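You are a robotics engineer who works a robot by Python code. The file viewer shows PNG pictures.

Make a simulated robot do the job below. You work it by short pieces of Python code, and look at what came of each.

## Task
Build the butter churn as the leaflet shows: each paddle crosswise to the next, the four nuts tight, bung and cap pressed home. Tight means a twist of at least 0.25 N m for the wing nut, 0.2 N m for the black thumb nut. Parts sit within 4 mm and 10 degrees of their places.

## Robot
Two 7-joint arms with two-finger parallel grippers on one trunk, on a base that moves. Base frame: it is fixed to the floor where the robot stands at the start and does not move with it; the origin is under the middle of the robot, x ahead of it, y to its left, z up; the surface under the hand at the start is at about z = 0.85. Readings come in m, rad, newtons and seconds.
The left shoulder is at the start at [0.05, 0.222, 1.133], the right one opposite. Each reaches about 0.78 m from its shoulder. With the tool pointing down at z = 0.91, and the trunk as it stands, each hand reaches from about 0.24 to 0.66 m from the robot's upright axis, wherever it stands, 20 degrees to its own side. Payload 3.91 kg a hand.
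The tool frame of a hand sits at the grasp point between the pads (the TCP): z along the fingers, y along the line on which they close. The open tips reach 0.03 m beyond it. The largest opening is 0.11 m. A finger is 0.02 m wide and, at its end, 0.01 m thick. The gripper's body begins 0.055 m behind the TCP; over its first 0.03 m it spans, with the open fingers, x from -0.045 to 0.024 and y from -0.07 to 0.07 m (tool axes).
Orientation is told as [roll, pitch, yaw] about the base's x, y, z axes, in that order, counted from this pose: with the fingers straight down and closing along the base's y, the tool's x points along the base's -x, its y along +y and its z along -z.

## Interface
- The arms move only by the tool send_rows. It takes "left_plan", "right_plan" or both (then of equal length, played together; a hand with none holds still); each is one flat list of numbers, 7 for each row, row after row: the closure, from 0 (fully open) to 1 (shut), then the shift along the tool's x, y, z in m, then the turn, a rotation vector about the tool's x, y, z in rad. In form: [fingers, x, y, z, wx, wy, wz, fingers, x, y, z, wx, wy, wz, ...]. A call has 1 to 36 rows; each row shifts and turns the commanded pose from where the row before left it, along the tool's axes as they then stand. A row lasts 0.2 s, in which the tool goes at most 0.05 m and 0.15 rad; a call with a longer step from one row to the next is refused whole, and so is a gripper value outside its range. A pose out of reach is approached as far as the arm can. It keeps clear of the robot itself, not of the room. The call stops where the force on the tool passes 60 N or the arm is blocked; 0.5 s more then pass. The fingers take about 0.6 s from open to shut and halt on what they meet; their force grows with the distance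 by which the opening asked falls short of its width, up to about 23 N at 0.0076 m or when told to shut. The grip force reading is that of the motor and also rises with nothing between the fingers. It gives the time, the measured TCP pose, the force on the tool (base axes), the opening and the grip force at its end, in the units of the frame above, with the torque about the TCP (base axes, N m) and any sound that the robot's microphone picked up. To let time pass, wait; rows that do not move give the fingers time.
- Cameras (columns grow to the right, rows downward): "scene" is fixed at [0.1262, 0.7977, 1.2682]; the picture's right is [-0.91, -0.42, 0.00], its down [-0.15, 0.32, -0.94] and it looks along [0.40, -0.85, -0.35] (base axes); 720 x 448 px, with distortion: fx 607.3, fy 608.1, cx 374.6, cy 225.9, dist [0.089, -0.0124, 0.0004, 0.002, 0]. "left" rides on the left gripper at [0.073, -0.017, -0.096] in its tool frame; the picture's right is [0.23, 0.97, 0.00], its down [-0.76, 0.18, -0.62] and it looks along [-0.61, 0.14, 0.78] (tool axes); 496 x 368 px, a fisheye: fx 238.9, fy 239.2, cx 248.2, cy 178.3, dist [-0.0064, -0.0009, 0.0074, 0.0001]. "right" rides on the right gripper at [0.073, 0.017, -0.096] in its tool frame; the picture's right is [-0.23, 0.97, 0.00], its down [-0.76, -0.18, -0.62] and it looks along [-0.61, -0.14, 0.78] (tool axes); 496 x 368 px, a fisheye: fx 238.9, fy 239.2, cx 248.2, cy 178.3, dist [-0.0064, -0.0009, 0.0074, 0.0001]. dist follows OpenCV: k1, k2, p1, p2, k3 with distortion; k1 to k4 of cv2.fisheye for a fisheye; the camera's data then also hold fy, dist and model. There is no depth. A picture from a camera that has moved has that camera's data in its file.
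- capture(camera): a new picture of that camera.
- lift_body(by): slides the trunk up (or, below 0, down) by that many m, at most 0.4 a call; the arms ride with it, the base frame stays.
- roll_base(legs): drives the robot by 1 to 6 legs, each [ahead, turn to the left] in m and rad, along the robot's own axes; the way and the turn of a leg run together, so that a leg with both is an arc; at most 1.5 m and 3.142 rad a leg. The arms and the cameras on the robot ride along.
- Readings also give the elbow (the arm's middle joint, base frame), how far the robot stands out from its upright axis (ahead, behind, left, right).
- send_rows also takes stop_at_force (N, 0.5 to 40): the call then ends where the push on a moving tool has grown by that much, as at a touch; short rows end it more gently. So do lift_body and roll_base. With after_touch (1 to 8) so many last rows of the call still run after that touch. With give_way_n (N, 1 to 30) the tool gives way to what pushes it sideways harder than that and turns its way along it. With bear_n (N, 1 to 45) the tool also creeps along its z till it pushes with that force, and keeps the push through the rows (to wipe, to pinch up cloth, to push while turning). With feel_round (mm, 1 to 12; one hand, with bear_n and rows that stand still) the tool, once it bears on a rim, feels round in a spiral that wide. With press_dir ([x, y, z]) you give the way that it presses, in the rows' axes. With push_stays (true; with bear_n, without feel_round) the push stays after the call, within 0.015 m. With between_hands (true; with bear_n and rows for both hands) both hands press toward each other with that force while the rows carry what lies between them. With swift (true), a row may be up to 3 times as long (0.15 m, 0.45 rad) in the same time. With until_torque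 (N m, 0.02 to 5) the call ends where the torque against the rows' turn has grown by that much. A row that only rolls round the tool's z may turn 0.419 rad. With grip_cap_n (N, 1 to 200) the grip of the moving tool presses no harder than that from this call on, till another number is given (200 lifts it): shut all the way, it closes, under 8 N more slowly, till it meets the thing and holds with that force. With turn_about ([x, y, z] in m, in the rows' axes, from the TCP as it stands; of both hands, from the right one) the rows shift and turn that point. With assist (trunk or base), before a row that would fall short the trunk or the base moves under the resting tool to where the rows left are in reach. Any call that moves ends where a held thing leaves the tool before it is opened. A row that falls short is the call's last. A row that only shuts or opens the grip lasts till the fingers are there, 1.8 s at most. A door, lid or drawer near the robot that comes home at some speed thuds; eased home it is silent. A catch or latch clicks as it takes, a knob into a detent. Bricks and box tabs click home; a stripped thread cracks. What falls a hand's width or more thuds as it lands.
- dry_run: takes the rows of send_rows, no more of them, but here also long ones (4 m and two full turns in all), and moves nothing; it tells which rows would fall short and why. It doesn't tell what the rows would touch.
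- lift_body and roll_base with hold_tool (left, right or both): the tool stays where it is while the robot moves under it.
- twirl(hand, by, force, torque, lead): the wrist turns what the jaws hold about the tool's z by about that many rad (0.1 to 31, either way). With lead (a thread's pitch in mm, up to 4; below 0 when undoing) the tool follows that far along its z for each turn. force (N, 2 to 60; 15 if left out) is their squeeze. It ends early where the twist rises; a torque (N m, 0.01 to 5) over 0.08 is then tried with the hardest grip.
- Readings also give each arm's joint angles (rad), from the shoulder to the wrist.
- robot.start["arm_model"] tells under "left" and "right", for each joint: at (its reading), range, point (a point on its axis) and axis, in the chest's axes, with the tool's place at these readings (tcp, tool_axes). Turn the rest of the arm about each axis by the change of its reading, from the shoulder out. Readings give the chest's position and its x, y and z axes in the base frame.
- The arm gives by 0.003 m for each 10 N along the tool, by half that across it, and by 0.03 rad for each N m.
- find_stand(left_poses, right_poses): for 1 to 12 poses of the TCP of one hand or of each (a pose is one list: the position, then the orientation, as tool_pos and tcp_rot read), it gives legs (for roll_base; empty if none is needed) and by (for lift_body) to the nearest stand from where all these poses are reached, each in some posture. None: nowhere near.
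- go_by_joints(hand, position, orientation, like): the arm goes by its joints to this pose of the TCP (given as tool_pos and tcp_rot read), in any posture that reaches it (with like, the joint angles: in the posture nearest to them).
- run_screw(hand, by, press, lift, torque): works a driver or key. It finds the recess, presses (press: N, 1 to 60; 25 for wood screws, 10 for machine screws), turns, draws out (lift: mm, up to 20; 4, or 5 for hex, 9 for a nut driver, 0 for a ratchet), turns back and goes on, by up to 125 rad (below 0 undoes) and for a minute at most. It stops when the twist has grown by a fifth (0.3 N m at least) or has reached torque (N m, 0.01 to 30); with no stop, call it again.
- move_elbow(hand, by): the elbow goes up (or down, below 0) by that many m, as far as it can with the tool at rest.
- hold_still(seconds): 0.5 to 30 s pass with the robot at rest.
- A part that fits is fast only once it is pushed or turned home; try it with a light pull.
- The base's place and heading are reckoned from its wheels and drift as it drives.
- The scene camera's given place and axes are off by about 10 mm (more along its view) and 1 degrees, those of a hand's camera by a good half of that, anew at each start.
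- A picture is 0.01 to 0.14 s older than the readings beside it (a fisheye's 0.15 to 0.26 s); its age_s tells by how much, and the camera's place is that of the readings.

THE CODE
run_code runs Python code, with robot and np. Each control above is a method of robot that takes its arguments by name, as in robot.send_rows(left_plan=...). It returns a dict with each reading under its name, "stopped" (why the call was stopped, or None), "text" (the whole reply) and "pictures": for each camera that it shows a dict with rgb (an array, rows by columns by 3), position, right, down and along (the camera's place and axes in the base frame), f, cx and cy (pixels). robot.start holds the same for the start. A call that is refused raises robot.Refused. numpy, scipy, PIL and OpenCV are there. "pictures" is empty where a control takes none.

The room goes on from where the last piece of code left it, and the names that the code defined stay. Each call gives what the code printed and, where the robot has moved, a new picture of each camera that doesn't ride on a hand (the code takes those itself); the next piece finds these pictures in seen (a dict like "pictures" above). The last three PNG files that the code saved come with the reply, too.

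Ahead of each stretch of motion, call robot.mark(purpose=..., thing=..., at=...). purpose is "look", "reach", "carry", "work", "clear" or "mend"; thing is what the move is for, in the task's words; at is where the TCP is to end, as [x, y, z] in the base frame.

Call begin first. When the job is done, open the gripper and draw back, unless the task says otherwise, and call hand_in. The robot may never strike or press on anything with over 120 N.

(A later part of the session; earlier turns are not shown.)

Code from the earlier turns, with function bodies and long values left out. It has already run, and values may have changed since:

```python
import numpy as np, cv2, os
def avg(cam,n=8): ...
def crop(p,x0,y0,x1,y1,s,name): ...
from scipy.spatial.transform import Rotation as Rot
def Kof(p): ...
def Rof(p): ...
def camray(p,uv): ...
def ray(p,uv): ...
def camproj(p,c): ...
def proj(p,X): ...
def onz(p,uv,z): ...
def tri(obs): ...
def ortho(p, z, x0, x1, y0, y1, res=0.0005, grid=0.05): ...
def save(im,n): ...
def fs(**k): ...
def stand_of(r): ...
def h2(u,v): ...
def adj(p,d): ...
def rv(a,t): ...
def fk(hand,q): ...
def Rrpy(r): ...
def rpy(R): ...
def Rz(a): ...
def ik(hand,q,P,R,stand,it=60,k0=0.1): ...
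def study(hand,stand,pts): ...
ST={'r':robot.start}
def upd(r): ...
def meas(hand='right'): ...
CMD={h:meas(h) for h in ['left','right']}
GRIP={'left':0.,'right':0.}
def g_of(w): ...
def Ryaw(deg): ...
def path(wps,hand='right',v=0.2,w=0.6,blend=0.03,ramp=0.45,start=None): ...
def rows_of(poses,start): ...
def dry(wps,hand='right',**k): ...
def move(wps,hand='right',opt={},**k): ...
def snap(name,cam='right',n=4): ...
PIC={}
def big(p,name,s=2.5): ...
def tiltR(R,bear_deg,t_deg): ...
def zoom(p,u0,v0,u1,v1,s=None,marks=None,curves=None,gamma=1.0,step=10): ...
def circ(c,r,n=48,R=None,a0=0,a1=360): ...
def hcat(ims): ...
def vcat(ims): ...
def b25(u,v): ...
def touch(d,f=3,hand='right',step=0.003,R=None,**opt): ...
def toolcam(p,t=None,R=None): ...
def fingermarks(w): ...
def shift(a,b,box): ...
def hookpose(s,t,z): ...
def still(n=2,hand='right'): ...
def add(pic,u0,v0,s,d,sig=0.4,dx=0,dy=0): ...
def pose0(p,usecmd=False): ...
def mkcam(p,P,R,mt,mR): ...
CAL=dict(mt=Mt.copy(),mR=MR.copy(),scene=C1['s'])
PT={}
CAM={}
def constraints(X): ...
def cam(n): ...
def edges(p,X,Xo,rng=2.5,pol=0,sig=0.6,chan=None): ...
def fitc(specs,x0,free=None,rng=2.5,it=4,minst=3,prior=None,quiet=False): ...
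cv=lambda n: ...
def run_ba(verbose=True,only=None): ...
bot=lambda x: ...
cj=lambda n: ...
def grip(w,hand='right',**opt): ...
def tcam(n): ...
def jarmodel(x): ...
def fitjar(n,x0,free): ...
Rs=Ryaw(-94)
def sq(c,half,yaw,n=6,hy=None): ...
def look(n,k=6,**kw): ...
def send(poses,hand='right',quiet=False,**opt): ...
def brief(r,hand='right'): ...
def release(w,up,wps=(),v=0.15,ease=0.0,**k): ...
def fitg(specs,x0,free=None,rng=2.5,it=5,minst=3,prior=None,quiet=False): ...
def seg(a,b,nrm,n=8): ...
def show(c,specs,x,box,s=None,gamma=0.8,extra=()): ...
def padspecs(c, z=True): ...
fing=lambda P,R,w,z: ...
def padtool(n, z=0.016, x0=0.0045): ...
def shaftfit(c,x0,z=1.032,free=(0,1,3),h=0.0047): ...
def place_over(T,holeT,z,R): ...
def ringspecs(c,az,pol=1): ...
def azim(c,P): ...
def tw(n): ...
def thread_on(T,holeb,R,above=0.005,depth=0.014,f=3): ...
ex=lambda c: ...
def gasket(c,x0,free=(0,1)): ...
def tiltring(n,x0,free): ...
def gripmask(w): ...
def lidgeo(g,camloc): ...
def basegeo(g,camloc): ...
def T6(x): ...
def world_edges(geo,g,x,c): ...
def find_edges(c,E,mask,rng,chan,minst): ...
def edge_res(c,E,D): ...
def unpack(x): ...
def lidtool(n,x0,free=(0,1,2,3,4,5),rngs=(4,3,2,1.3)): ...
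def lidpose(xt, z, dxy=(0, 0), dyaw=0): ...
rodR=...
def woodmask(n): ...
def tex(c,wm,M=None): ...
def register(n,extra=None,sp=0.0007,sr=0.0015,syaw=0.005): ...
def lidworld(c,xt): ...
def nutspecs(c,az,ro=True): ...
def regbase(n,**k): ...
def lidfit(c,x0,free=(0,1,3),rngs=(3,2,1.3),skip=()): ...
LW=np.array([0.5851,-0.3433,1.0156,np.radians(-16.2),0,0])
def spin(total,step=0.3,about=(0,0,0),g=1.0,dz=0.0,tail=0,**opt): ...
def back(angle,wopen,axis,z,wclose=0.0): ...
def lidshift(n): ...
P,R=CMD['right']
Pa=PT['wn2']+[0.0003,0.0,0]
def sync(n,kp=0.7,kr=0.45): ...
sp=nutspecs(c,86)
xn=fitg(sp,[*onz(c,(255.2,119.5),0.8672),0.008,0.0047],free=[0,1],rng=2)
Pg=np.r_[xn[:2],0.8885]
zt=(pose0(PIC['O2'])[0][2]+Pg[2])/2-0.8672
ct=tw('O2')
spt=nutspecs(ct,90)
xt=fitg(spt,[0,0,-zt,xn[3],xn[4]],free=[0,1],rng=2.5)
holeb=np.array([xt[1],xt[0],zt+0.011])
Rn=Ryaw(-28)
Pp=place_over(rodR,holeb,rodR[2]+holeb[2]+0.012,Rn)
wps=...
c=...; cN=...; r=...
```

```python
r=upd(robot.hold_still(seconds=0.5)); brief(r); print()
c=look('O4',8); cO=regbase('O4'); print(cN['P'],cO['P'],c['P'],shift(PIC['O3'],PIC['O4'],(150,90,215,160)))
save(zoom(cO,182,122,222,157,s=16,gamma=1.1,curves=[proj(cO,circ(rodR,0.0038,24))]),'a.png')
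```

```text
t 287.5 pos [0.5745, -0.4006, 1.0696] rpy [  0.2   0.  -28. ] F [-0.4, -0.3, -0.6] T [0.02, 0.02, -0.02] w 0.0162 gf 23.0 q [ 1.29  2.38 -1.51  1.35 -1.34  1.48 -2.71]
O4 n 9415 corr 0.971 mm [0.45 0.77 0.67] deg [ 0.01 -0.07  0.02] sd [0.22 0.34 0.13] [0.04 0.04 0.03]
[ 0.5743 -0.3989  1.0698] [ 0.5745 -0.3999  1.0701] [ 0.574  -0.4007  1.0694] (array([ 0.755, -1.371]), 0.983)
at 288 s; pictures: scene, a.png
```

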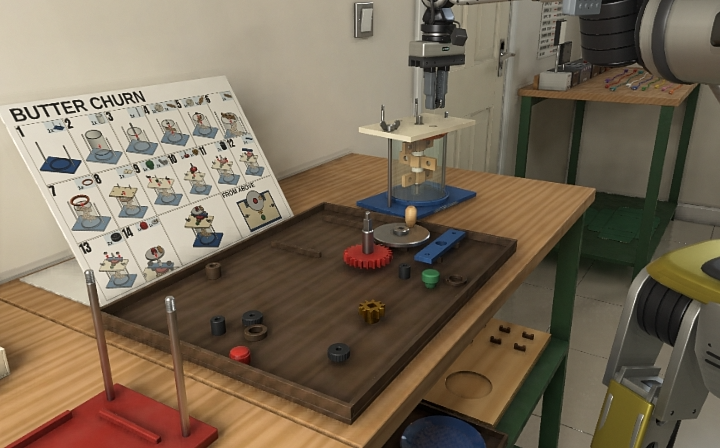

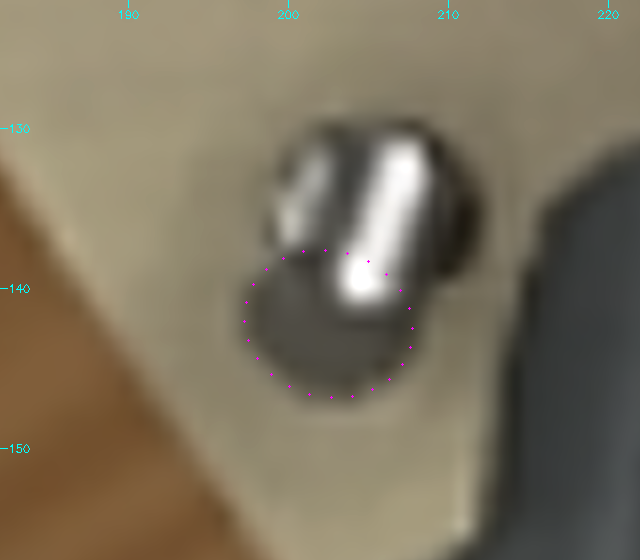

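```python
def move(wps,hand='right',opt={},settle=0,**k):
    ps=path(wps,hand,**k); return send(ps+[ps[-1]]*settle,hand,**opt)
CAM['O4']=cO; CMD['right']=(cO['P'],cO['R']); T=onz(cO,(202.7,142.5),1.0281); print(T,rodR)
holeb=np.array([-0.0023,-0.0001,zt+0.011])
r=thread_on(T,holeb,Rn,above=0.005,depth=0.012,f=3)
if r['stopped'] and meas()[0][2]<1.056:
    robot.mark(purpose='work',thing='second wing nut',at=[0.560,-0.430,1.049])
    P,R=CMD['right']; axisR=(P+R@[-0.0023,0,0])[:2]; print(axisR)
    r=spin(5.3,0.35,about=(-0.0023,0,0),bear_n=4,until_torque=0.2)
snap('O5'); save(zoom(PIC['O5'],205,100,295,190,s=7,gamma=0.7),'a.png')
```

```text
[ 0.5602 -0.4301  1.0281] [ 0.56   -0.43    1.0281]
t 289.0 pos [0.5582, -0.4284, 1.0638] rpy [ -0.1   0.2 -28.1] F [-0.7, 0.8, -0.4] T [-0.02, -0.02, -0.01] w 0.0162 gf 23.4 q [ 1.3   2.41 -1.54  1.3  -1.34  1.48 -2.79]    meas-cmd mm [-0.   0.5 -1.5] deg [ 0.03  0.18 -0.07]
t 290.5 pos [0.5592, -0.4299, 1.0567] rpy [ -0.1   0.2 -28.1] F [0.4, -1.2, -0.3] T [-0.02, -0.02, 0.04] w 0.0162 gf 23.5 q [ 1.34  2.41 -1.56  1.3  -1.37  1.48 -2.79]
   >> stopped in row 5 (right hand): touch    meas-cmd mm [ 0.5 -0.5  0. ] deg [ 0.03  0.18 -0.07]
at 290 s; pictures: scene, a.png
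```

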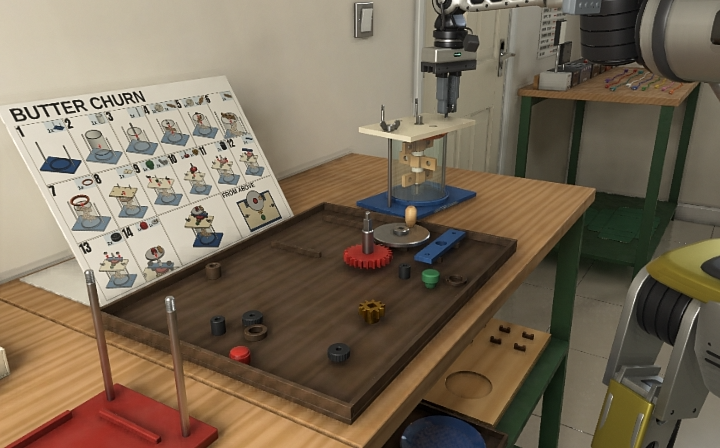

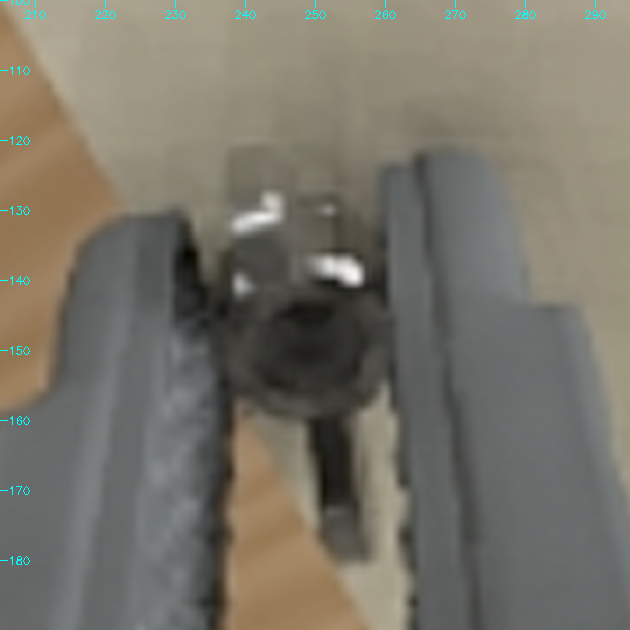

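```python
P,R=CMD['right']
r=send([(P+[0.0002,-0.0003,-0.002*(i+1)],Rn,1.0) for i in range(5)],stop_at_force=4)
snap('O6'); save(zoom(PIC['O6'],205,100,295,190,s=7,gamma=0.7),'a.png')
```

```text
t 291.9 pos [0.5591, -0.429, 1.0502] rpy [ -0.1   0.2 -28.1] F [-0.4, -0.9, 0.7] T [0.01, -0.02, 0.02] w 0.0162 gf 22.9 q [ 1.35  2.4  -1.58  1.3  -1.37  1.47 -2.79]
   >> stopped in row 4 (right hand): touch    meas-cmd mm [0.1 0.4 0. ] deg [ 0.03  0.18 -0.07]
at 292 s; pictures: scene, a.png
```

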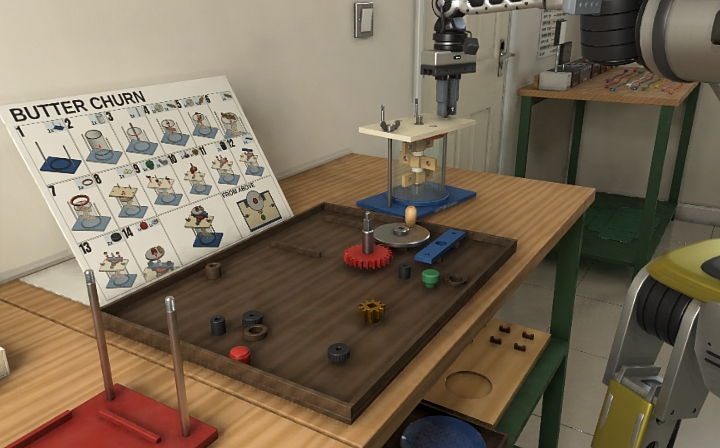

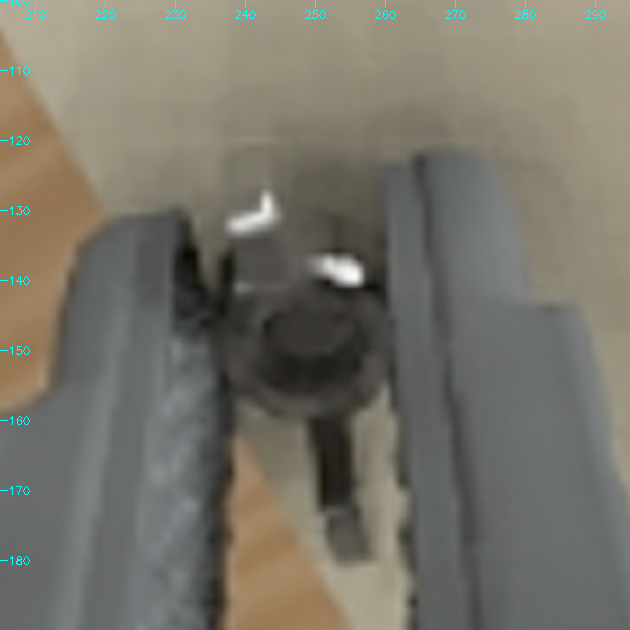

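```python
robot.mark(purpose='work',thing='second wing nut',at=[0.560,-0.430,1.049])
P,R=CMD['right']; axisR=(P+R@[-0.0023,0,0])[:2]; print(axisR)
r=spin(5.3,0.35,about=(-0.0023,0,0),dz=0.0023,until_torque=0.2)
snap('O7'); ims=[zoom(PIC['O7'],205,100,295,190,s=6,gamma=0.7)]
if not r['stopped']:
    zc=1.0505
    for k in range(5):
        r=back(np.pi,0.052,axisR,zc)
        if r['stopped'] or not 0.014<r['right_grip_width']<0.018: break
        r=spin(np.pi,0.38,dz=0.0006,until_torque=0.2); zc=max(1.049,zc-0.0006)
        if r['stopped']: break
snap('O8'); ims.append(zoom(PIC['O8'],205,100,295,190,s=6,gamma=0.7)); lidshift('S27')
save(hcat(ims),'a.png'); save(zoom(PIC['S27'],345,95,490,150,s=9,gamma=0.9),'b.png')
```

```text
[ 0.561  -0.4304]
t 295.6 pos [0.5595, -0.4307, 1.05] rpy [ 0.2 -0.1 28.1] F [1.8, 1.3, 0.2] T [0.02, 0.03, 0.05] w 0.0162 gf 22.7 q [ 0.73  2.35 -1.78  1.29 -0.66  1.06  2.25]
    turned 5.04 dz mm -0.2 meas-cmd [0.5 0.8 2.1]
t 299.3 pos [0.5598, -0.4302, 1.0528] rpy [  -0.1   -0.1 -151.6] F [-0.7, 2.1, 0.5] T [0.06, 0.02, 0.01] w 0.0162 gf 22.4 q [ 1.18  2.4  -1.63  1.29 -1.19  1.35 -0.68]
t 301.7 pos [0.5592, -0.4304, 1.052] rpy [ 0.1  0.1 28.1] F [-2.7, 0.2, 0.0] T [-0.01, 0.06, 0.03] w 0.0162 gf 22.9 q [ 0.72  2.35 -1.77  1.29 -0.66  1.07  2.26]
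    turned 2.93 dz mm -0.8 meas-cmd [-1.8  0.   2.1]
t 305.2 pos [0.5612, -0.4297, 1.0508] rpy [  -0.1   -0.1 -151.4] F [-0.9, 2.8, -0.4] T [0.07, 0.02, 0.03] w 0.0162 gf 23.3 q [ 1.19  2.39 -1.64  1.29 -1.2   1.34 -0.68]
t 307.6 pos [0.5601, -0.43, 1.0511] rpy [ 0.2  0.1 28.3] F [-2.4, 0.0, 0.6] T [-0.03, 0.05, 0.01] w 0.0162 gf 22.9 q [ 0.73  2.35 -1.78  1.29 -0.67  1.07  2.25]
    turned 2.93 dz mm 0.3 meas-cmd [-0.9  0.4  1.8]
t 311.0 pos [0.5604, -0.4306, 1.0503] rpy [  -0.1   -0.1 -151.5] F [-2.0, 2.1, 0.9] T [-0.05, -0.06, -0.03] w 0.0162 gf 22.8 q [ 1.19  2.39 -1.63  1.29 -1.21  1.35 -0.67]
t 313.3 pos [0.56, -0.4299, 1.0497] rpy [ 0.1  0.1 28.1] F [-2.5, 0.1, 2.2] T [0.02, 0.04, 0.0] w 0.0162 gf 23.3 q [ 0.74  2.35 -1.77  1.29 -0.69  1.08  2.26]
    turned 2.94 dz mm -0.6 meas-cmd [-1.   0.5  1. ]
t 317.0 pos [0.5598, -0.4292, 1.0508] rpy [  -0.2   -0.2 -151.3] F [-1.3, 2.3, -0.8] T [0.04, 0.03, 0.02] w 0.0162 gf 23.2 q [ 1.22  2.39 -1.63  1.28 -1.23  1.36 -0.67]
t 319.4 pos [0.5595, -0.4291, 1.0489] rpy [ 0.   0.3 28.4] F [-4.4, 1.0, 2.8] T [0.0, 0.07, 0.04] w 0.0161 gf 22.8 q [ 0.77  2.35 -1.77  1.29 -0.72  1.09  2.28]
    turned 2.95 dz mm -1.9 meas-cmd [-1.5  1.3  0.5]
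t 323.3 pos [0.5608, -0.43, 1.05] rpy [  -0.2    0.  -151.1] F [-1.7, 1.4, -0.2] T [0.08, 0.01, 0.03] w 0.0162 gf 23.2 q [ 1.2   2.39 -1.63  1.29 -1.21  1.35 -0.68]
t 325.8 pos [0.5589, -0.4305, 1.0486] rpy [ 0.1  0.2 28. ] F [-1.3, 0.1, 0.6] T [-0.01, 0.03, 0.01] w 0.0161 gf 23.1 q [ 0.77  2.35 -1.76  1.29 -0.72  1.09  2.28]
    turned 2.96 dz mm -1.4 meas-cmd [-2.1 -0.1  0.2]
lid corners px (back-left, front-left, front-right) [array([ 0.039, -0.173]), array([-0.116, -0.073]), array([0.15 , 0.016])]
at 326 s; pictures: scene, a.png, b.png
```

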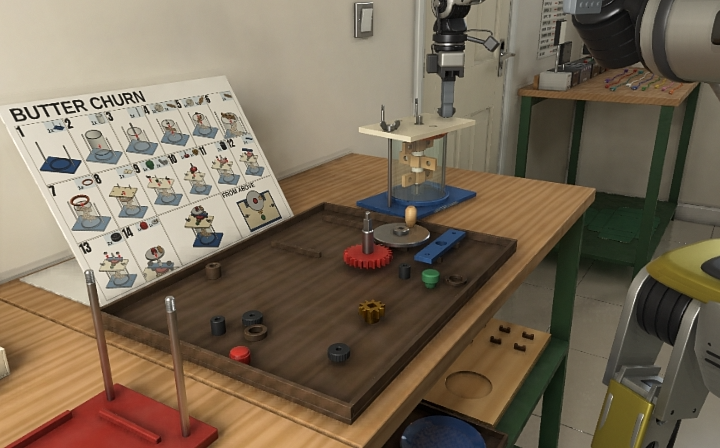

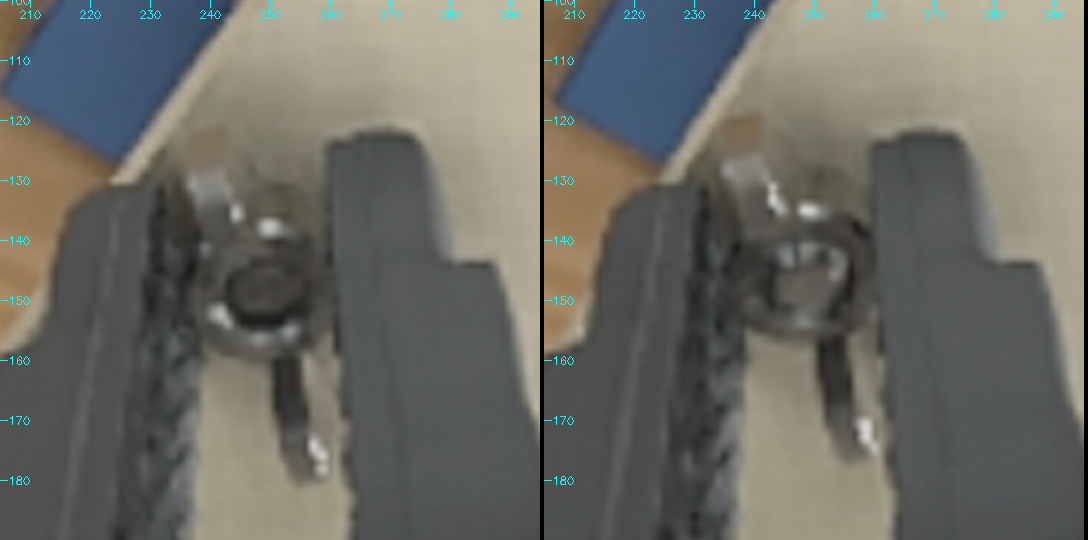

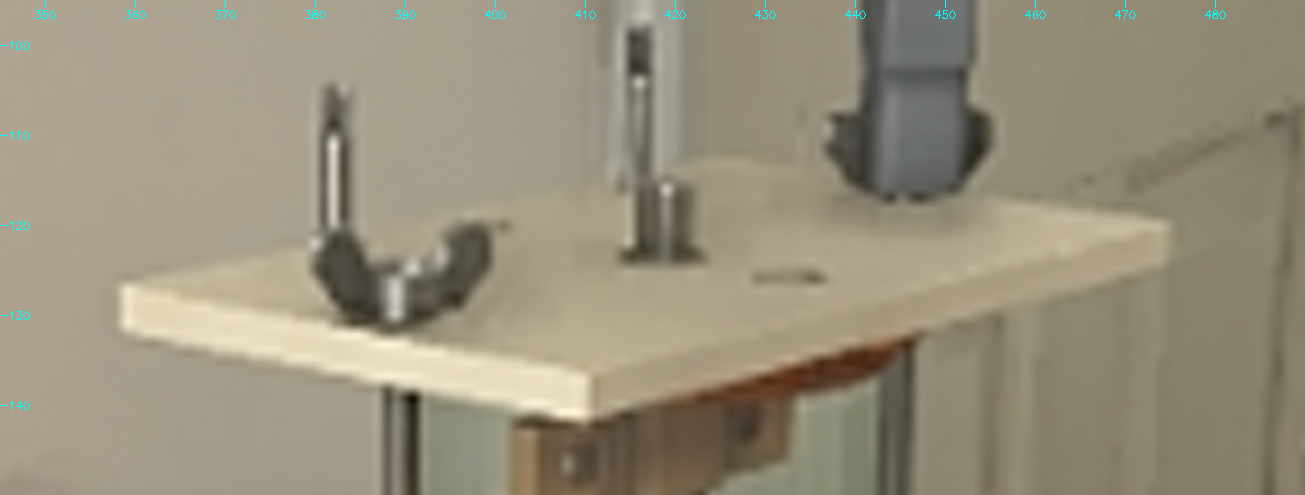

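```python
axisR=axisR+[-0.0004,0.0002]
for k in range(2):
    r=back(np.pi,0.052,axisR,1.049)
    r=spin(np.pi,0.15,dz=0.0005,until_torque=0.15); lidshift('S28')
    if r['stopped'] or r['right_wrist_torque'][2]>0.1: break
snap('O9'); save(zoom(PIC['O9'],205,100,295,190,s=6,gamma=0.7),'a.png')
```

```text
t 329.3 pos [0.5599, -0.4295, 1.0503] rpy [   0.1   -0.1 -151.4] F [0.2, 1.4, 0.5] T [0.01, 0.05, -0.03] w 0.0161 gf 22.8 q [ 1.19  2.4  -1.63  1.29 -1.21  1.35 -0.67]
t 334.1 pos [0.5594, -0.4297, 1.049] rpy [ 0.1  0.2 28.2] F [-2.8, -0.2, -0.3] T [-0.01, 0.04, 0.07] w 0.0161 gf 22.6 q [ 0.78  2.35 -1.76  1.29 -0.74  1.09  2.29]
    turned 2.96 dz mm -1.3 meas-cmd [-1.2  0.5  0.5]
lid corners px (back-left, front-left, front-right) [array([ 0.053, -0.164]), array([-0.115, -0.083]), array([0.152, 0.008])]
t 337.8 pos [0.5598, -0.4286, 1.0492] rpy [   0.1   -0.2 -151.1] F [-0.7, 1.4, -0.3] T [0.01, 0.03, 0.0] w 0.0161 gf 23.3 q [ 1.21  2.4  -1.63  1.29 -1.22  1.36 -0.67]
t 342.0 pos [0.5595, -0.4288, 1.0491] rpy [ -0.1  -0.2 101.2] F [0.2, -0.5, 0.5] T [0.03, -0.02, -0.1] w 0.0154 gf 22.8 q [ 0.99  2.38 -1.7   1.29 -0.98  1.21  1.12]
   >> stopped in row 14 (right hand): the torque grew by the amount asked; the commanded pose is now the measured one
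    turned 1.8 dz mm -0.1 meas-cmd [-1.1  1.4  0. ]
lid corners px (back-left, front-left, front-right) [array([ 0.129, -0.246]), array([-0.011, -0.19 ]), array([0.18 , 0.002])]
at 342 s; pictures: scene, a.png
```

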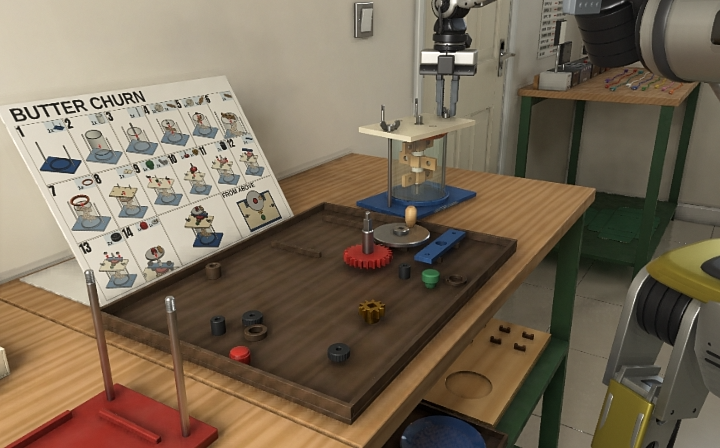

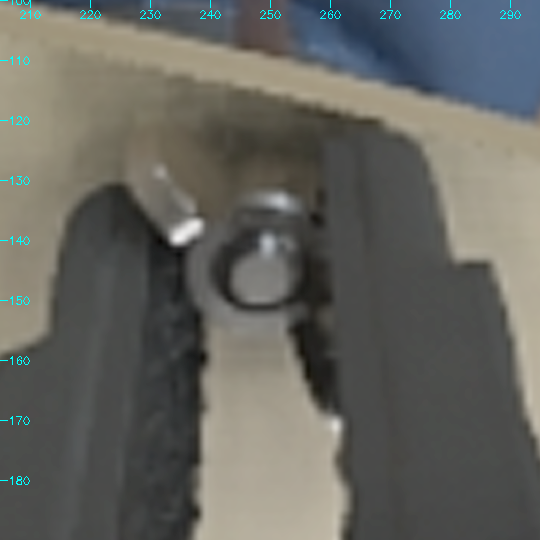

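```python
def tighten(target,maxang=1.2,step=0.03,first=0.12):
    tot=0; T=ST['r']['right_wrist_torque'][2]; a=first
    while tot<maxang:
        y0=rpy(meas()[1])[2]
        r=spin(a,step,until_torque=max(0.05,target-T+0.03)); tot+=a; T=r['right_wrist_torque'][2]
        if r['stopped'] or T>=target: break
    return r
r=spin(0.9,0.03,until_torque=0.40)
snap('O10'); lidshift('S29'); save(zoom(PIC['O10'],205,100,295,190,s=6,gamma=0.7),'a.png')
```

```text
t 348.8 pos [0.5595, -0.4287, 1.0491] rpy [ 0.   0.1 76.9] F [-0.7, 1.0, -0.1] T [-0.11, -0.06, 0.11] w 0.0157 gf 23.1 q [ 0.91  2.37 -1.72  1.29 -0.89  1.16  1.51]
   >> stopped in row 17 (right hand): the torque grew by the amount asked; the commanded pose is now the measured one
    turned 0.39 dz mm 0.0 meas-cmd [-1.1  1.5  0. ]
lid corners px (back-left, front-left, front-right) [array([ 0.132, -0.218]), array([ 0.035, -0.201]), array([0.174, 0.125])]
at 349 s; pictures: scene, a.png
```

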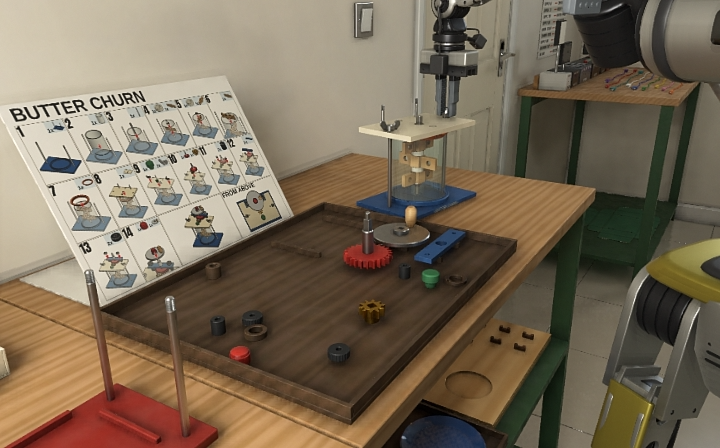

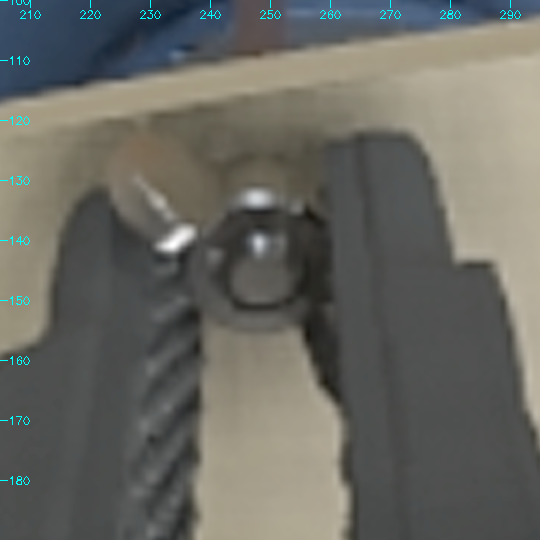

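```python
def creep(target,inc=0.04,nmax=10):
    for k in range(nmax):
        r=spin(inc,0.02,tail=1); T=r['right_wrist_torque'][2]
        if T>=target or r['stopped']: break
    return r
r=creep(0.35,0.05,5)
snap('O11'); lidshift('S30'); save(zoom(PIC['O11'],205,100,295,190,s=6,gamma=0.7),'a.png')
```

```text
t 349.6 pos [0.5595, -0.4287, 1.0491] rpy [ 0.1  0.2 75. ] F [-0.4, 0.4, 0.2] T [0.0, 0.04, 0.45] w 0.0158 gf 22.8 q [ 0.9   2.37 -1.73  1.3  -0.88  1.15  1.54]
    turned 0.03 dz mm 0.0 meas-cmd [-1.1  1.5  0. ]
lid corners px (back-left, front-left, front-right) [array([ 0.147, -0.224]), array([ 0.059, -0.208]), array([0.185, 0.106])]
at 350 s; pictures: scene, a.png
```

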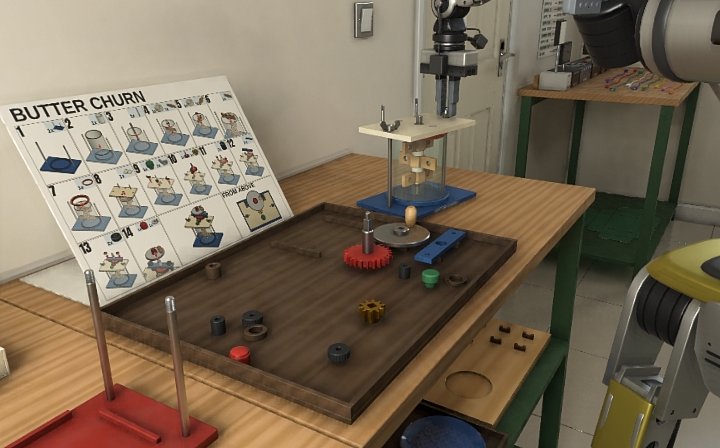

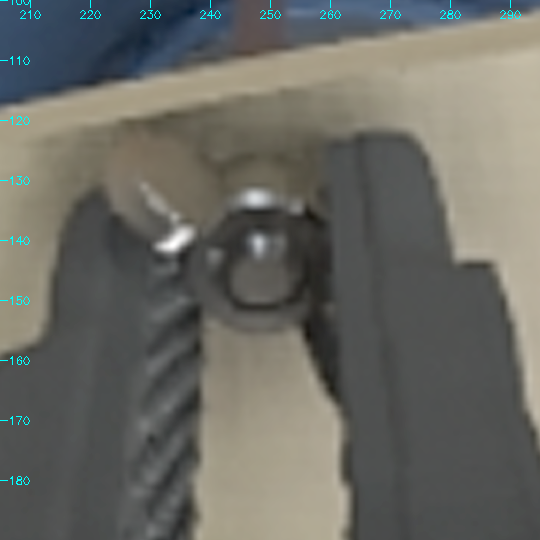

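```python
import inspect
robot.mark(purpose='reach',thing='left wing nut',at=[0.6098,-0.2567,1.049])
P,R=CMD['right']
aL=np.array([0.6098,-0.2567,0])
wps=[(P+[0,0,0.042],R),(np.array([0.585,-0.343,1.098]),Ryaw(-212.5)),(aL+[0,0,1.088],Ryaw(-140))]
ps=path(wps,start=(P,R),v=0.15,w=1.1*0.62)
print(len(ps))
GRIP['right']=g_of(0.04)
ps=[(P,R,g_of(0.04))]*2+[(p,r,g_of(0.04)) for p,r,g in ps]
r=robot.dry_run(right_plan=rows_of(ps[:36],CMD['right'])); print(r['text'])
```

```text
24
every row is in reach
at 350 s; pictures: scene
```

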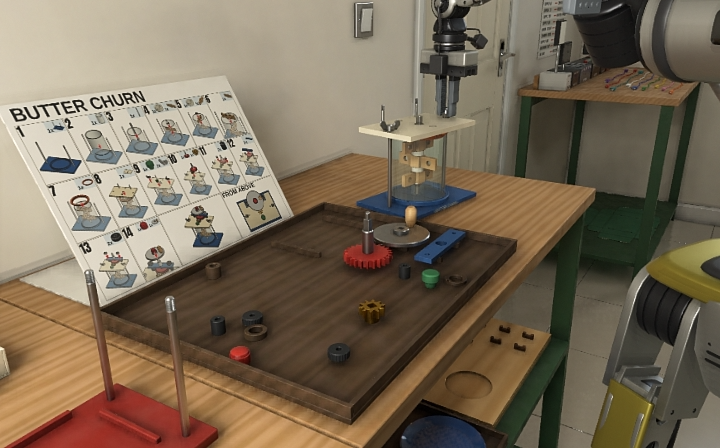

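```python
r=send(ps+[ps[-1]]*2)
c=look('WL9')
im=zoom(c,130,120,330,300,s=4.5,gamma=0.8,curves=[proj(c,circ([0.6098,-0.2567,1.026],0.008)),proj(c,[[0.6098+t*np.cos(np.radians(40)),-0.2567+t*np.sin(np.radians(40)),1.038] for t in np.linspace(-0.021,0.021,15)])])
save('a',im); save('b',big(c,2)) if False else None
print(c['rgb'].shape)
```

```text
t 355.6 pos [0.6105, -0.2549, 1.0875] rpy [   0.1   -0.2 -140.1] F [-0.4, 0.4, 1.6] T [-0.02, 0.0, -0.03] w 0.0395 gf 0.0 q [ 1.    2.25 -1.28  1.6  -1.23  1.4  -0.34]    meas-cmd mm [ 0.7  1.8 -0.5] deg [-0.23  0.1  -0.15]
Traceback (most recent call last):
  File "code96", line 5, in <module>
    save('a',im); save('b',big(c,2)) if False else None
    ~~~~^^^^^^^^
  File "code3", line 58, in save
    def save(im,n): Image.fromarray(im).save(n)
                    ~~~~~~~~~~~~~~~^^^^
AttributeError: 'str' object has no attribute '__array_interface__'
at 356 s; pictures: scene
```

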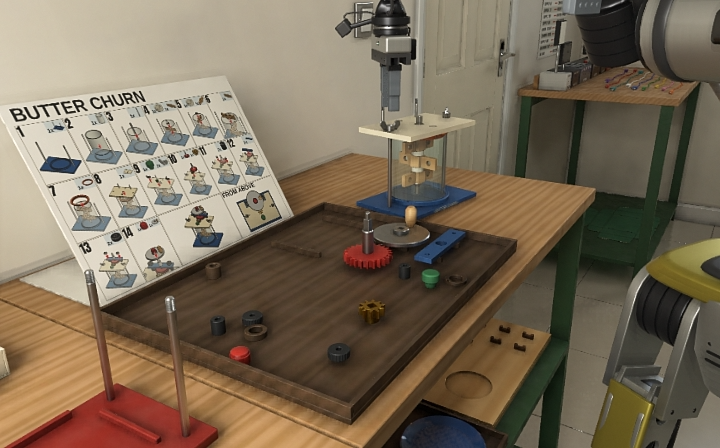

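```python
save(im,'a.png'); save(zoom(c,0,0,496,368,s=2,gamma=0.8,step=40),'b.png'); print(CMD['right'][0])
```

```text
[ 0.6099 -0.2557  1.0876]
at 356 s; pictures: a.png, b.png
```

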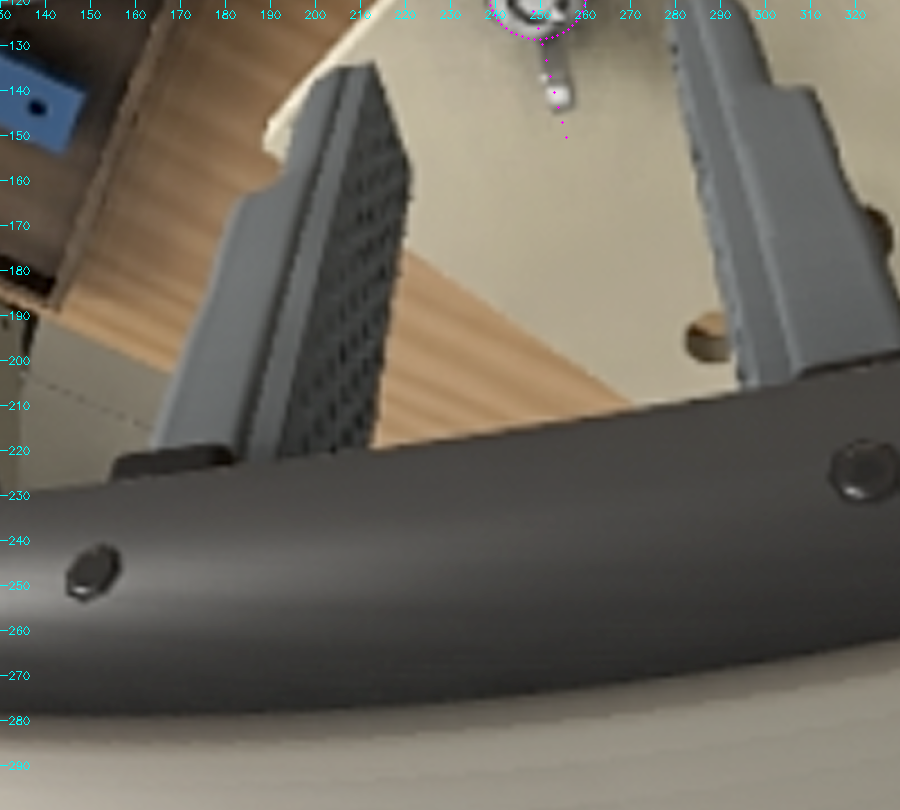

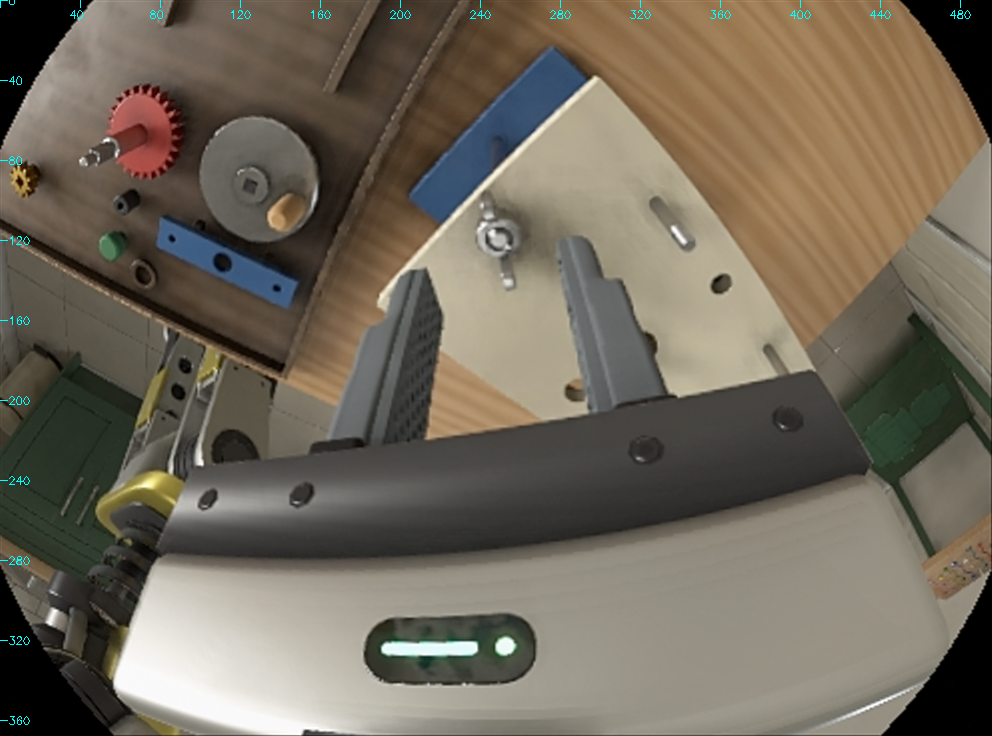

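```python
az=azim(c,[0.6098,-0.2567,1.026]) if True else 0
print(az)
sp=nutspecs(c,az)
x=fitg(sp,[0.6098,-0.2567,1.0275,0.008,0.004],free=[0,1],rng=2.5)
save(show(c,sp,x,(215,85,285,155),s=12,extra=[circ([0.6098,-0.2567,1.028],0.003)]),'a.png')
LWn=lidfit(c,LW); print(np.round(LW,4))
```

```text
27.86769426241076
fit [ 0.6114 -0.2557  1.0275  0.008   0.004 ] n 37 med px 0.21
lid [ 0.5856 -0.3428  1.0156] [-16.08   0.     0.  ] n 43 med 0.1
[ 0.5851 -0.3433  1.0156 -0.2827  0.      0.    ]
at 356 s; pictures: a.png
```

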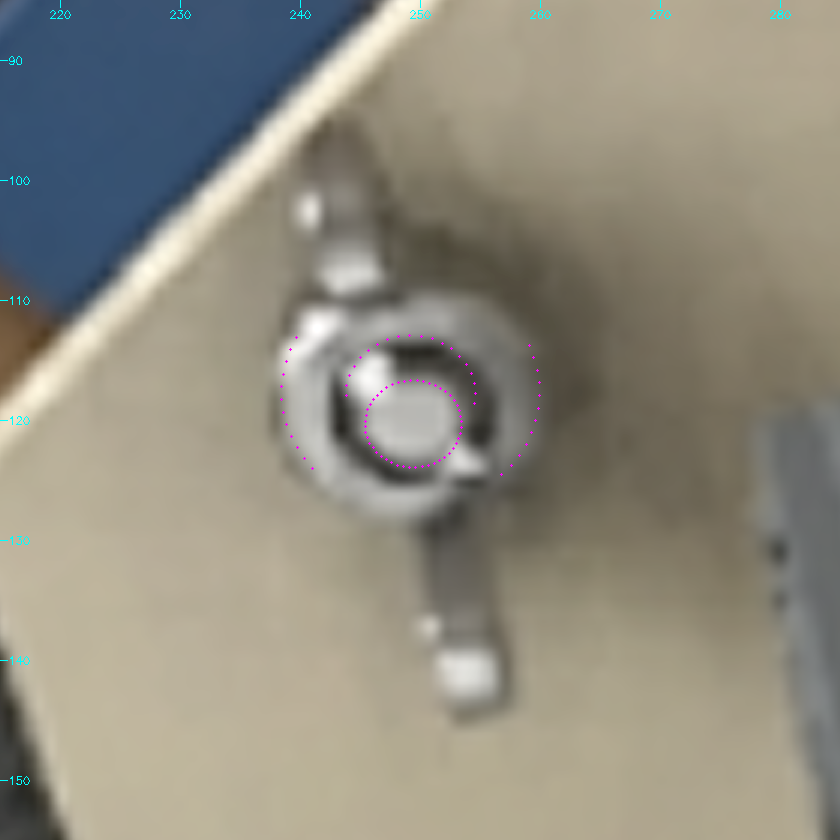

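```python
aL=np.array([0.6100,-0.2565,0])
move([(aL+[0,0,1.049],Ryaw(-140),0.030)],v=0.1,ramp=0.3)
grip(0.0)
robot.mark(purpose='work',thing='left wing nut',at=[0.610,-0.2565,1.049])
r=spin(1.2,0.1,dz=0.0002,until_torque=0.07)
```

```text
t 356.7 pos [0.6109, -0.2559, 1.0496] rpy [   0.1   -0.3 -140.1] F [0.9, -0.1, -0.6] T [-0.02, 0.02, -0.01] w 0.0304 gf 0.0 q [ 1.01  2.22 -1.39  1.61 -1.25  1.3  -0.33]    meas-cmd mm [0.9 0.6 0.6] deg [-0.27  0.15 -0.15]
t 357.3 pos [0.6113, -0.2564, 1.0497] rpy [   0.2   -0.2 -140.1] F [3.2, -0.2, 0.1] T [0.0, 0.0, 0.01] w 0.0161 gf 22.6 q [ 1.01  2.22 -1.39  1.61 -1.25  1.29 -0.34]    meas-cmd mm [1.3 0.1 0.7] deg [-0.32  0.03 -0.15]
t 358.1 pos [0.6094, -0.2563, 1.0498] rpy [   0.2   -0.1 -141.2] F [0.0, -0.3, 0.2] T [0.04, 0.05, -0.09] w 0.016 gf 22.7 q [ 1.01  2.22 -1.39  1.62 -1.24  1.28 -0.32]
   >> stopped in row 2 (right hand): the torque grew by the amount asked; the commanded pose is now the measured one
    turned 0.01 dz mm 0.1 meas-cmd [-0.6  0.2  0. ]
at 358 s; pictures: scene
```

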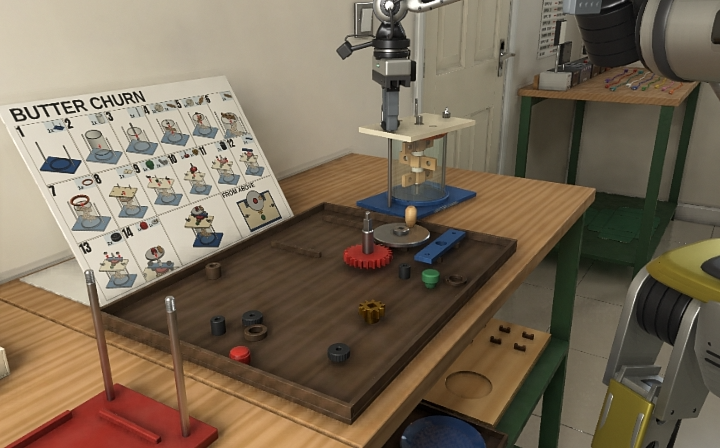

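```python
r=spin(0.15,0.04,tail=1)
print(r['right_wrist_torque'])
if r['right_wrist_torque'][2]<0.25: r=creep(0.33,0.03,10)
c=look('WL10'); save(zoom(c,170,110,320,230,s=6,gamma=0.8),'a.png')
```

```text
t 359.3 pos [0.6095, -0.2562, 1.0498] rpy [   0.2   -0.1 -149.5] F [-0.2, 0.2, 0.5] T [0.0, 0.02, 0.01] w 0.0153 gf 23.0 q [ 0.98  2.22 -1.39  1.61 -1.23  1.27 -0.18]
    turned 0.14 dz mm 0.0 meas-cmd [-0.5  0.3  0. ]
[0.0, 0.02, 0.01]
t 360.0 pos [0.6095, -0.2562, 1.0498] rpy [   0.3   -0.1 -151.3] F [-0.4, -0.1, 0.5] T [0.06, 0.02, 0.0] w 0.0155 gf 23.0 q [ 0.98  2.22 -1.39  1.61 -1.23  1.27 -0.15]
    turned 0.03 dz mm 0.0 meas-cmd [-0.5  0.3  0. ]
t 360.7 pos [0.6095, -0.2563, 1.0498] rpy [   0.1   -0.1 -152.8] F [-0.5, 0.2, -0.7] T [0.02, 0.03, 0.02] w 0.0155 gf 23.0 q [ 0.98  2.22 -1.38  1.61 -1.22  1.27 -0.13]
    turned 0.02 dz mm 0.0 meas-cmd [-0.5  0.2  0. ]
t 361.4 pos [0.6095, -0.2563, 1.0498] rpy [   0.1   -0.1 -154.6] F [0.4, -0.5, 0.3] T [0.02, -0.02, 0.04] w 0.0154 gf 22.9 q [ 0.97  2.22 -1.38  1.61 -1.22  1.27 -0.1 ]
    turned 0.03 dz mm 0.0 meas-cmd [-0.5  0.2  0. ]
t 362.1 pos [0.6094, -0.2563, 1.0498] rpy [   0.1   -0.1 -156.2] F [0.3, -0.6, -0.2] T [0.01, 0.02, 0.06] w 0.0151 gf 23.3 q [ 0.97  2.22 -1.38  1.61 -1.22  1.26 -0.07]
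    turned 0.03 dz mm 0.0 meas-cmd [-0.6  0.2  0. ]
t 362.8 pos [0.6094, -0.2563, 1.0498] rpy [   0.1   -0.1 -157.7] F [0.1, -0.5, -0.2] T [-0.05, 0.01, 0.12] w 0.0151 gf 23.1 q [ 0.96  2.22 -1.38  1.61 -1.21  1.26 -0.04]
    turned 0.03 dz mm 0.0 meas-cmd [-0.6  0.2  0. ]
t 363.5 pos [0.6094, -0.2563, 1.0498] rpy [   0.1   -0.3 -159.5] F [-0.4, 0.5, -0.5] T [0.02, -0.01, 0.12] w 0.0151 gf 23.3 q [ 0.96  2.22 -1.38  1.61 -1.21  1.26 -0.02]
    turned 0.03 dz mm 0.0 meas-cmd [-0.6  0.2  0. ]
t 364.3 pos [0.6094, -0.2563, 1.0498] rpy [   0.1   -0.2 -161.2] F [0.5, 0.3, -0.5] T [0.0, 0.02, 0.14] w 0.0151 gf 23.5 q [ 0.95  2.22 -1.38  1.61 -1.21  1.26  0.01]
    turned 0.03 dz mm 0.0 meas-cmd [-0.6  0.2  0. ]
t 365.1 pos [0.6094, -0.2563, 1.0498] rpy [   0.1   -0.1 -162.9] F [0.2, 0.3, -0.3] T [-0.04, -0.02, 0.11] w 0.0151 gf 22.8 q [ 0.95  2.22 -1.38  1.61 -1.2   1.25  0.04]
    turned 0.03 dz mm 0.0 meas-cmd [-0.6  0.2  0. ]
t 365.9 pos [0.6094, -0.2563, 1.0498] rpy [   0.1   -0.2 -164.6] F [-0.1, -0.3, -0.3] T [0.0, 0.0, 0.17] w 0.0151 gf 23.1 q [ 0.94  2.23 -1.38  1.61 -1.2   1.25  0.07]
    turned 0.03 dz mm 0.0 meas-cmd [-0.6  0.2  0. ]
t 366.7 pos [0.6094, -0.2563, 1.0497] rpy [   0.1   -0.1 -166.3] F [-0.2, -0.4, 0.1] T [-0.02, 0.01, 0.18] w 0.0151 gf 23.2 q [ 0.96  2.22 -1.38  1.61 -1.21  1.26  0.11]
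    turned 0.03 dz mm -0.1 meas-cmd [-0.6  0.2 -0.1]
at 367 s; pictures: scene, a.png
```

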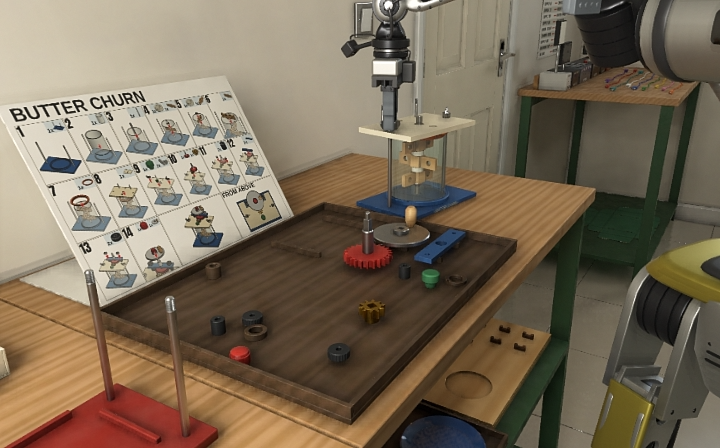

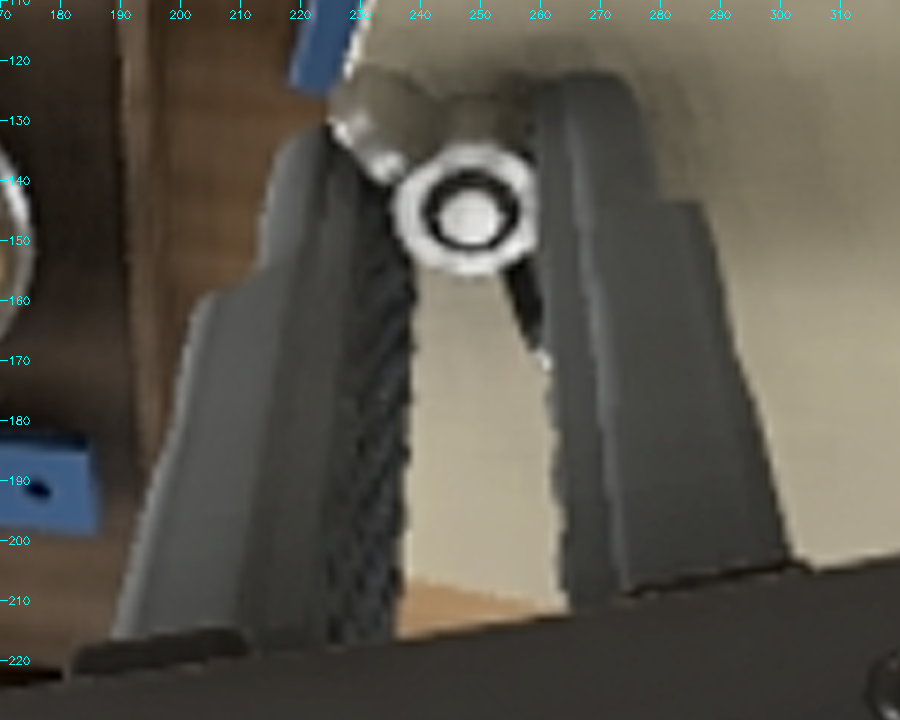

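```python
r=creep(0.34,0.03,10)
r=upd(robot.hold_still(seconds=0.5)); print(r['right_wrist_torque'], r['right_force'])
lidshift('S40')
```

```text
t 367.6 pos [0.6093, -0.2563, 1.0497] rpy [   0.     0.1 -168.1] F [0.0, -0.2, -0.4] T [-0.03, 0.07, 0.11] w 0.0152 gf 23.1 q [ 0.96  2.23 -1.38  1.61 -1.21  1.25  0.14]
    turned 0.03 dz mm 0.0 meas-cmd [-0.3  0.3 -0.1]
t 368.3 pos [0.6093, -0.2563, 1.0497] rpy [   0.1    0.2 -170. ] F [-1.1, 0.2, 0.4] T [0.0, 0.03, 0.14] w 0.0151 gf 23.1 q [ 0.96  2.23 -1.38  1.62 -1.21  1.25  0.17]
    turned 0.03 dz mm 0.0 meas-cmd [-0.3  0.3 -0.1]
t 368.9 pos [0.6093, -0.2563, 1.0497] rpy [  -0.1    0.1 -171.8] F [-0.8, 0.6, 0.5] T [-0.01, 0.01, 0.17] w 0.0151 gf 22.8 q [ 0.95  2.23 -1.38  1.61 -1.2   1.25  0.2 ]
    turned 0.03 dz mm 0.0 meas-cmd [-0.3  0.3 -0.1]
t 369.6 pos [0.6093, -0.2563, 1.0497] rpy [   0.1    0.2 -173.1] F [0.1, -0.3, 0.7] T [-0.03, -0.01, 0.17] w 0.0151 gf 22.5 q [ 0.95  2.23 -1.38  1.61 -1.2   1.25  0.22]
    turned 0.02 dz mm 0.0 meas-cmd [-0.3  0.3 -0.1]
t 370.3 pos [0.6094, -0.2563, 1.0497] rpy [  -0.1    0.  -175.3] F [-1.4, -1.0, 0.0] T [-0.01, 0.05, 0.15] w 0.0152 gf 22.5 q [ 0.94  2.23 -1.38  1.61 -1.2   1.24  0.26]
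    turned 0.04 dz mm 0.0 meas-cmd [-0.2  0.3 -0.1]
t 371.0 pos [0.6094, -0.2563, 1.0497] rpy [   0.     0.  -176.6] F [-2.3, -0.3, -0.3] T [0.0, 0.03, 0.18] w 0.0152 gf 23.6 q [ 0.93  2.23 -1.38  1.61 -1.19  1.24  0.28]
    turned 0.02 dz mm 0.0 meas-cmd [-0.2  0.3 -0.1]
t 371.8 pos [0.6095, -0.2561, 1.0497] rpy [   0.3    0.  -178.3] F [0.5, 0.1, 0.0] T [0.02, 0.0, 0.15] w 0.0152 gf 23.3 q [ 0.92  2.23 -1.38  1.61 -1.19  1.24  0.31]
    turned 0.03 dz mm 0.0 meas-cmd [-0.1  0.5 -0.1]
t 372.5 pos [0.6095, -0.2561, 1.0497] rpy [  0.2  -0.1 179.6] F [0.0, -0.6, 0.3] T [-0.01, -0.01, 0.2] w 0.0152 gf 23.3 q [ 0.92  2.23 -1.37  1.61 -1.19  1.24  0.34]
    turned 0.03 dz mm 0.0 meas-cmd [-0.1  0.5 -0.1]
t 373.2 pos [0.6095, -0.2561, 1.0497] rpy [  0.2  -0.1 178.4] F [0.2, -0.8, -0.2] T [-0.06, -0.01, 0.12] w 0.0152 gf 23.1 q [ 0.92  2.23 -1.37  1.61 -1.18  1.24  0.36]
    turned 0.02 dz mm 0.0 meas-cmd [-0.1  0.5 -0.1]
t 373.9 pos [0.6095, -0.2561, 1.0496] rpy [  0.3  -0.1 176.6] F [0.1, -0.6, 1.0] T [-0.03, 0.03, 0.2] w 0.0152 gf 23.3 q [ 0.91  2.23 -1.37  1.61 -1.18  1.23  0.39]
    turned 0.03 dz mm -0.1 meas-cmd [-0.1  0.5 -0.2]
[0.01, -0.03, 0.1] [-0.5, 0.0, 0.0]
lid corners px (back-left, front-left, front-right) [array([ 0.115, -0.059]), array([ 0.011, -0.068]), array([0.008, 0.082])]
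at 374 s; pictures: scene
```

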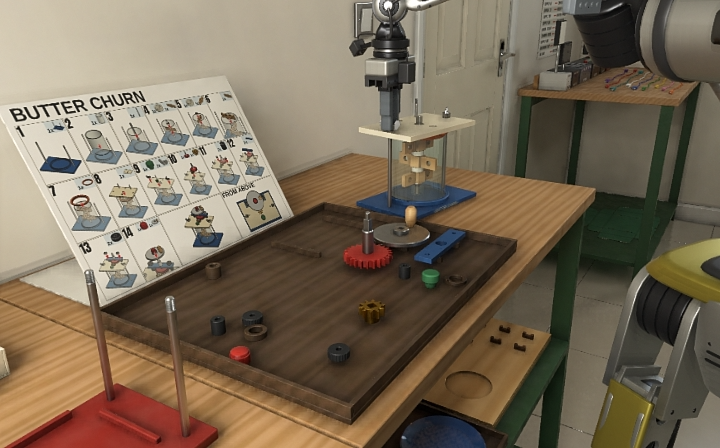

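```python
r=spin(0.70,0.02,dz=0.0001,until_torque=0.2)
c=look('WL11'); save(zoom(c,170,110,320,230,s=6,gamma=0.8),'a.png'); lidshift('S41')
```

```text
t 382.1 pos [0.6095, -0.2562, 1.0496] rpy [  0.2   0.1 138.8] F [-1.3, 0.9, -0.1] T [0.04, -0.02, -0.05] w 0.0152 gf 22.7 q [ 0.81  2.24 -1.36  1.61 -1.11  1.17  1.02]
   >> stopped in row 35 (right hand): the torque grew by the amount asked; the commanded pose is now the measured one
    turned 0.63 dz mm 0.0 meas-cmd [-0.1  0.4  0. ]
lid corners px (back-left, front-left, front-right) [array([-0.005, -0.017]), array([-0.085,  0.004]), array([-0.005,  0.114])]
at 382 s; pictures: scene, a.png
```

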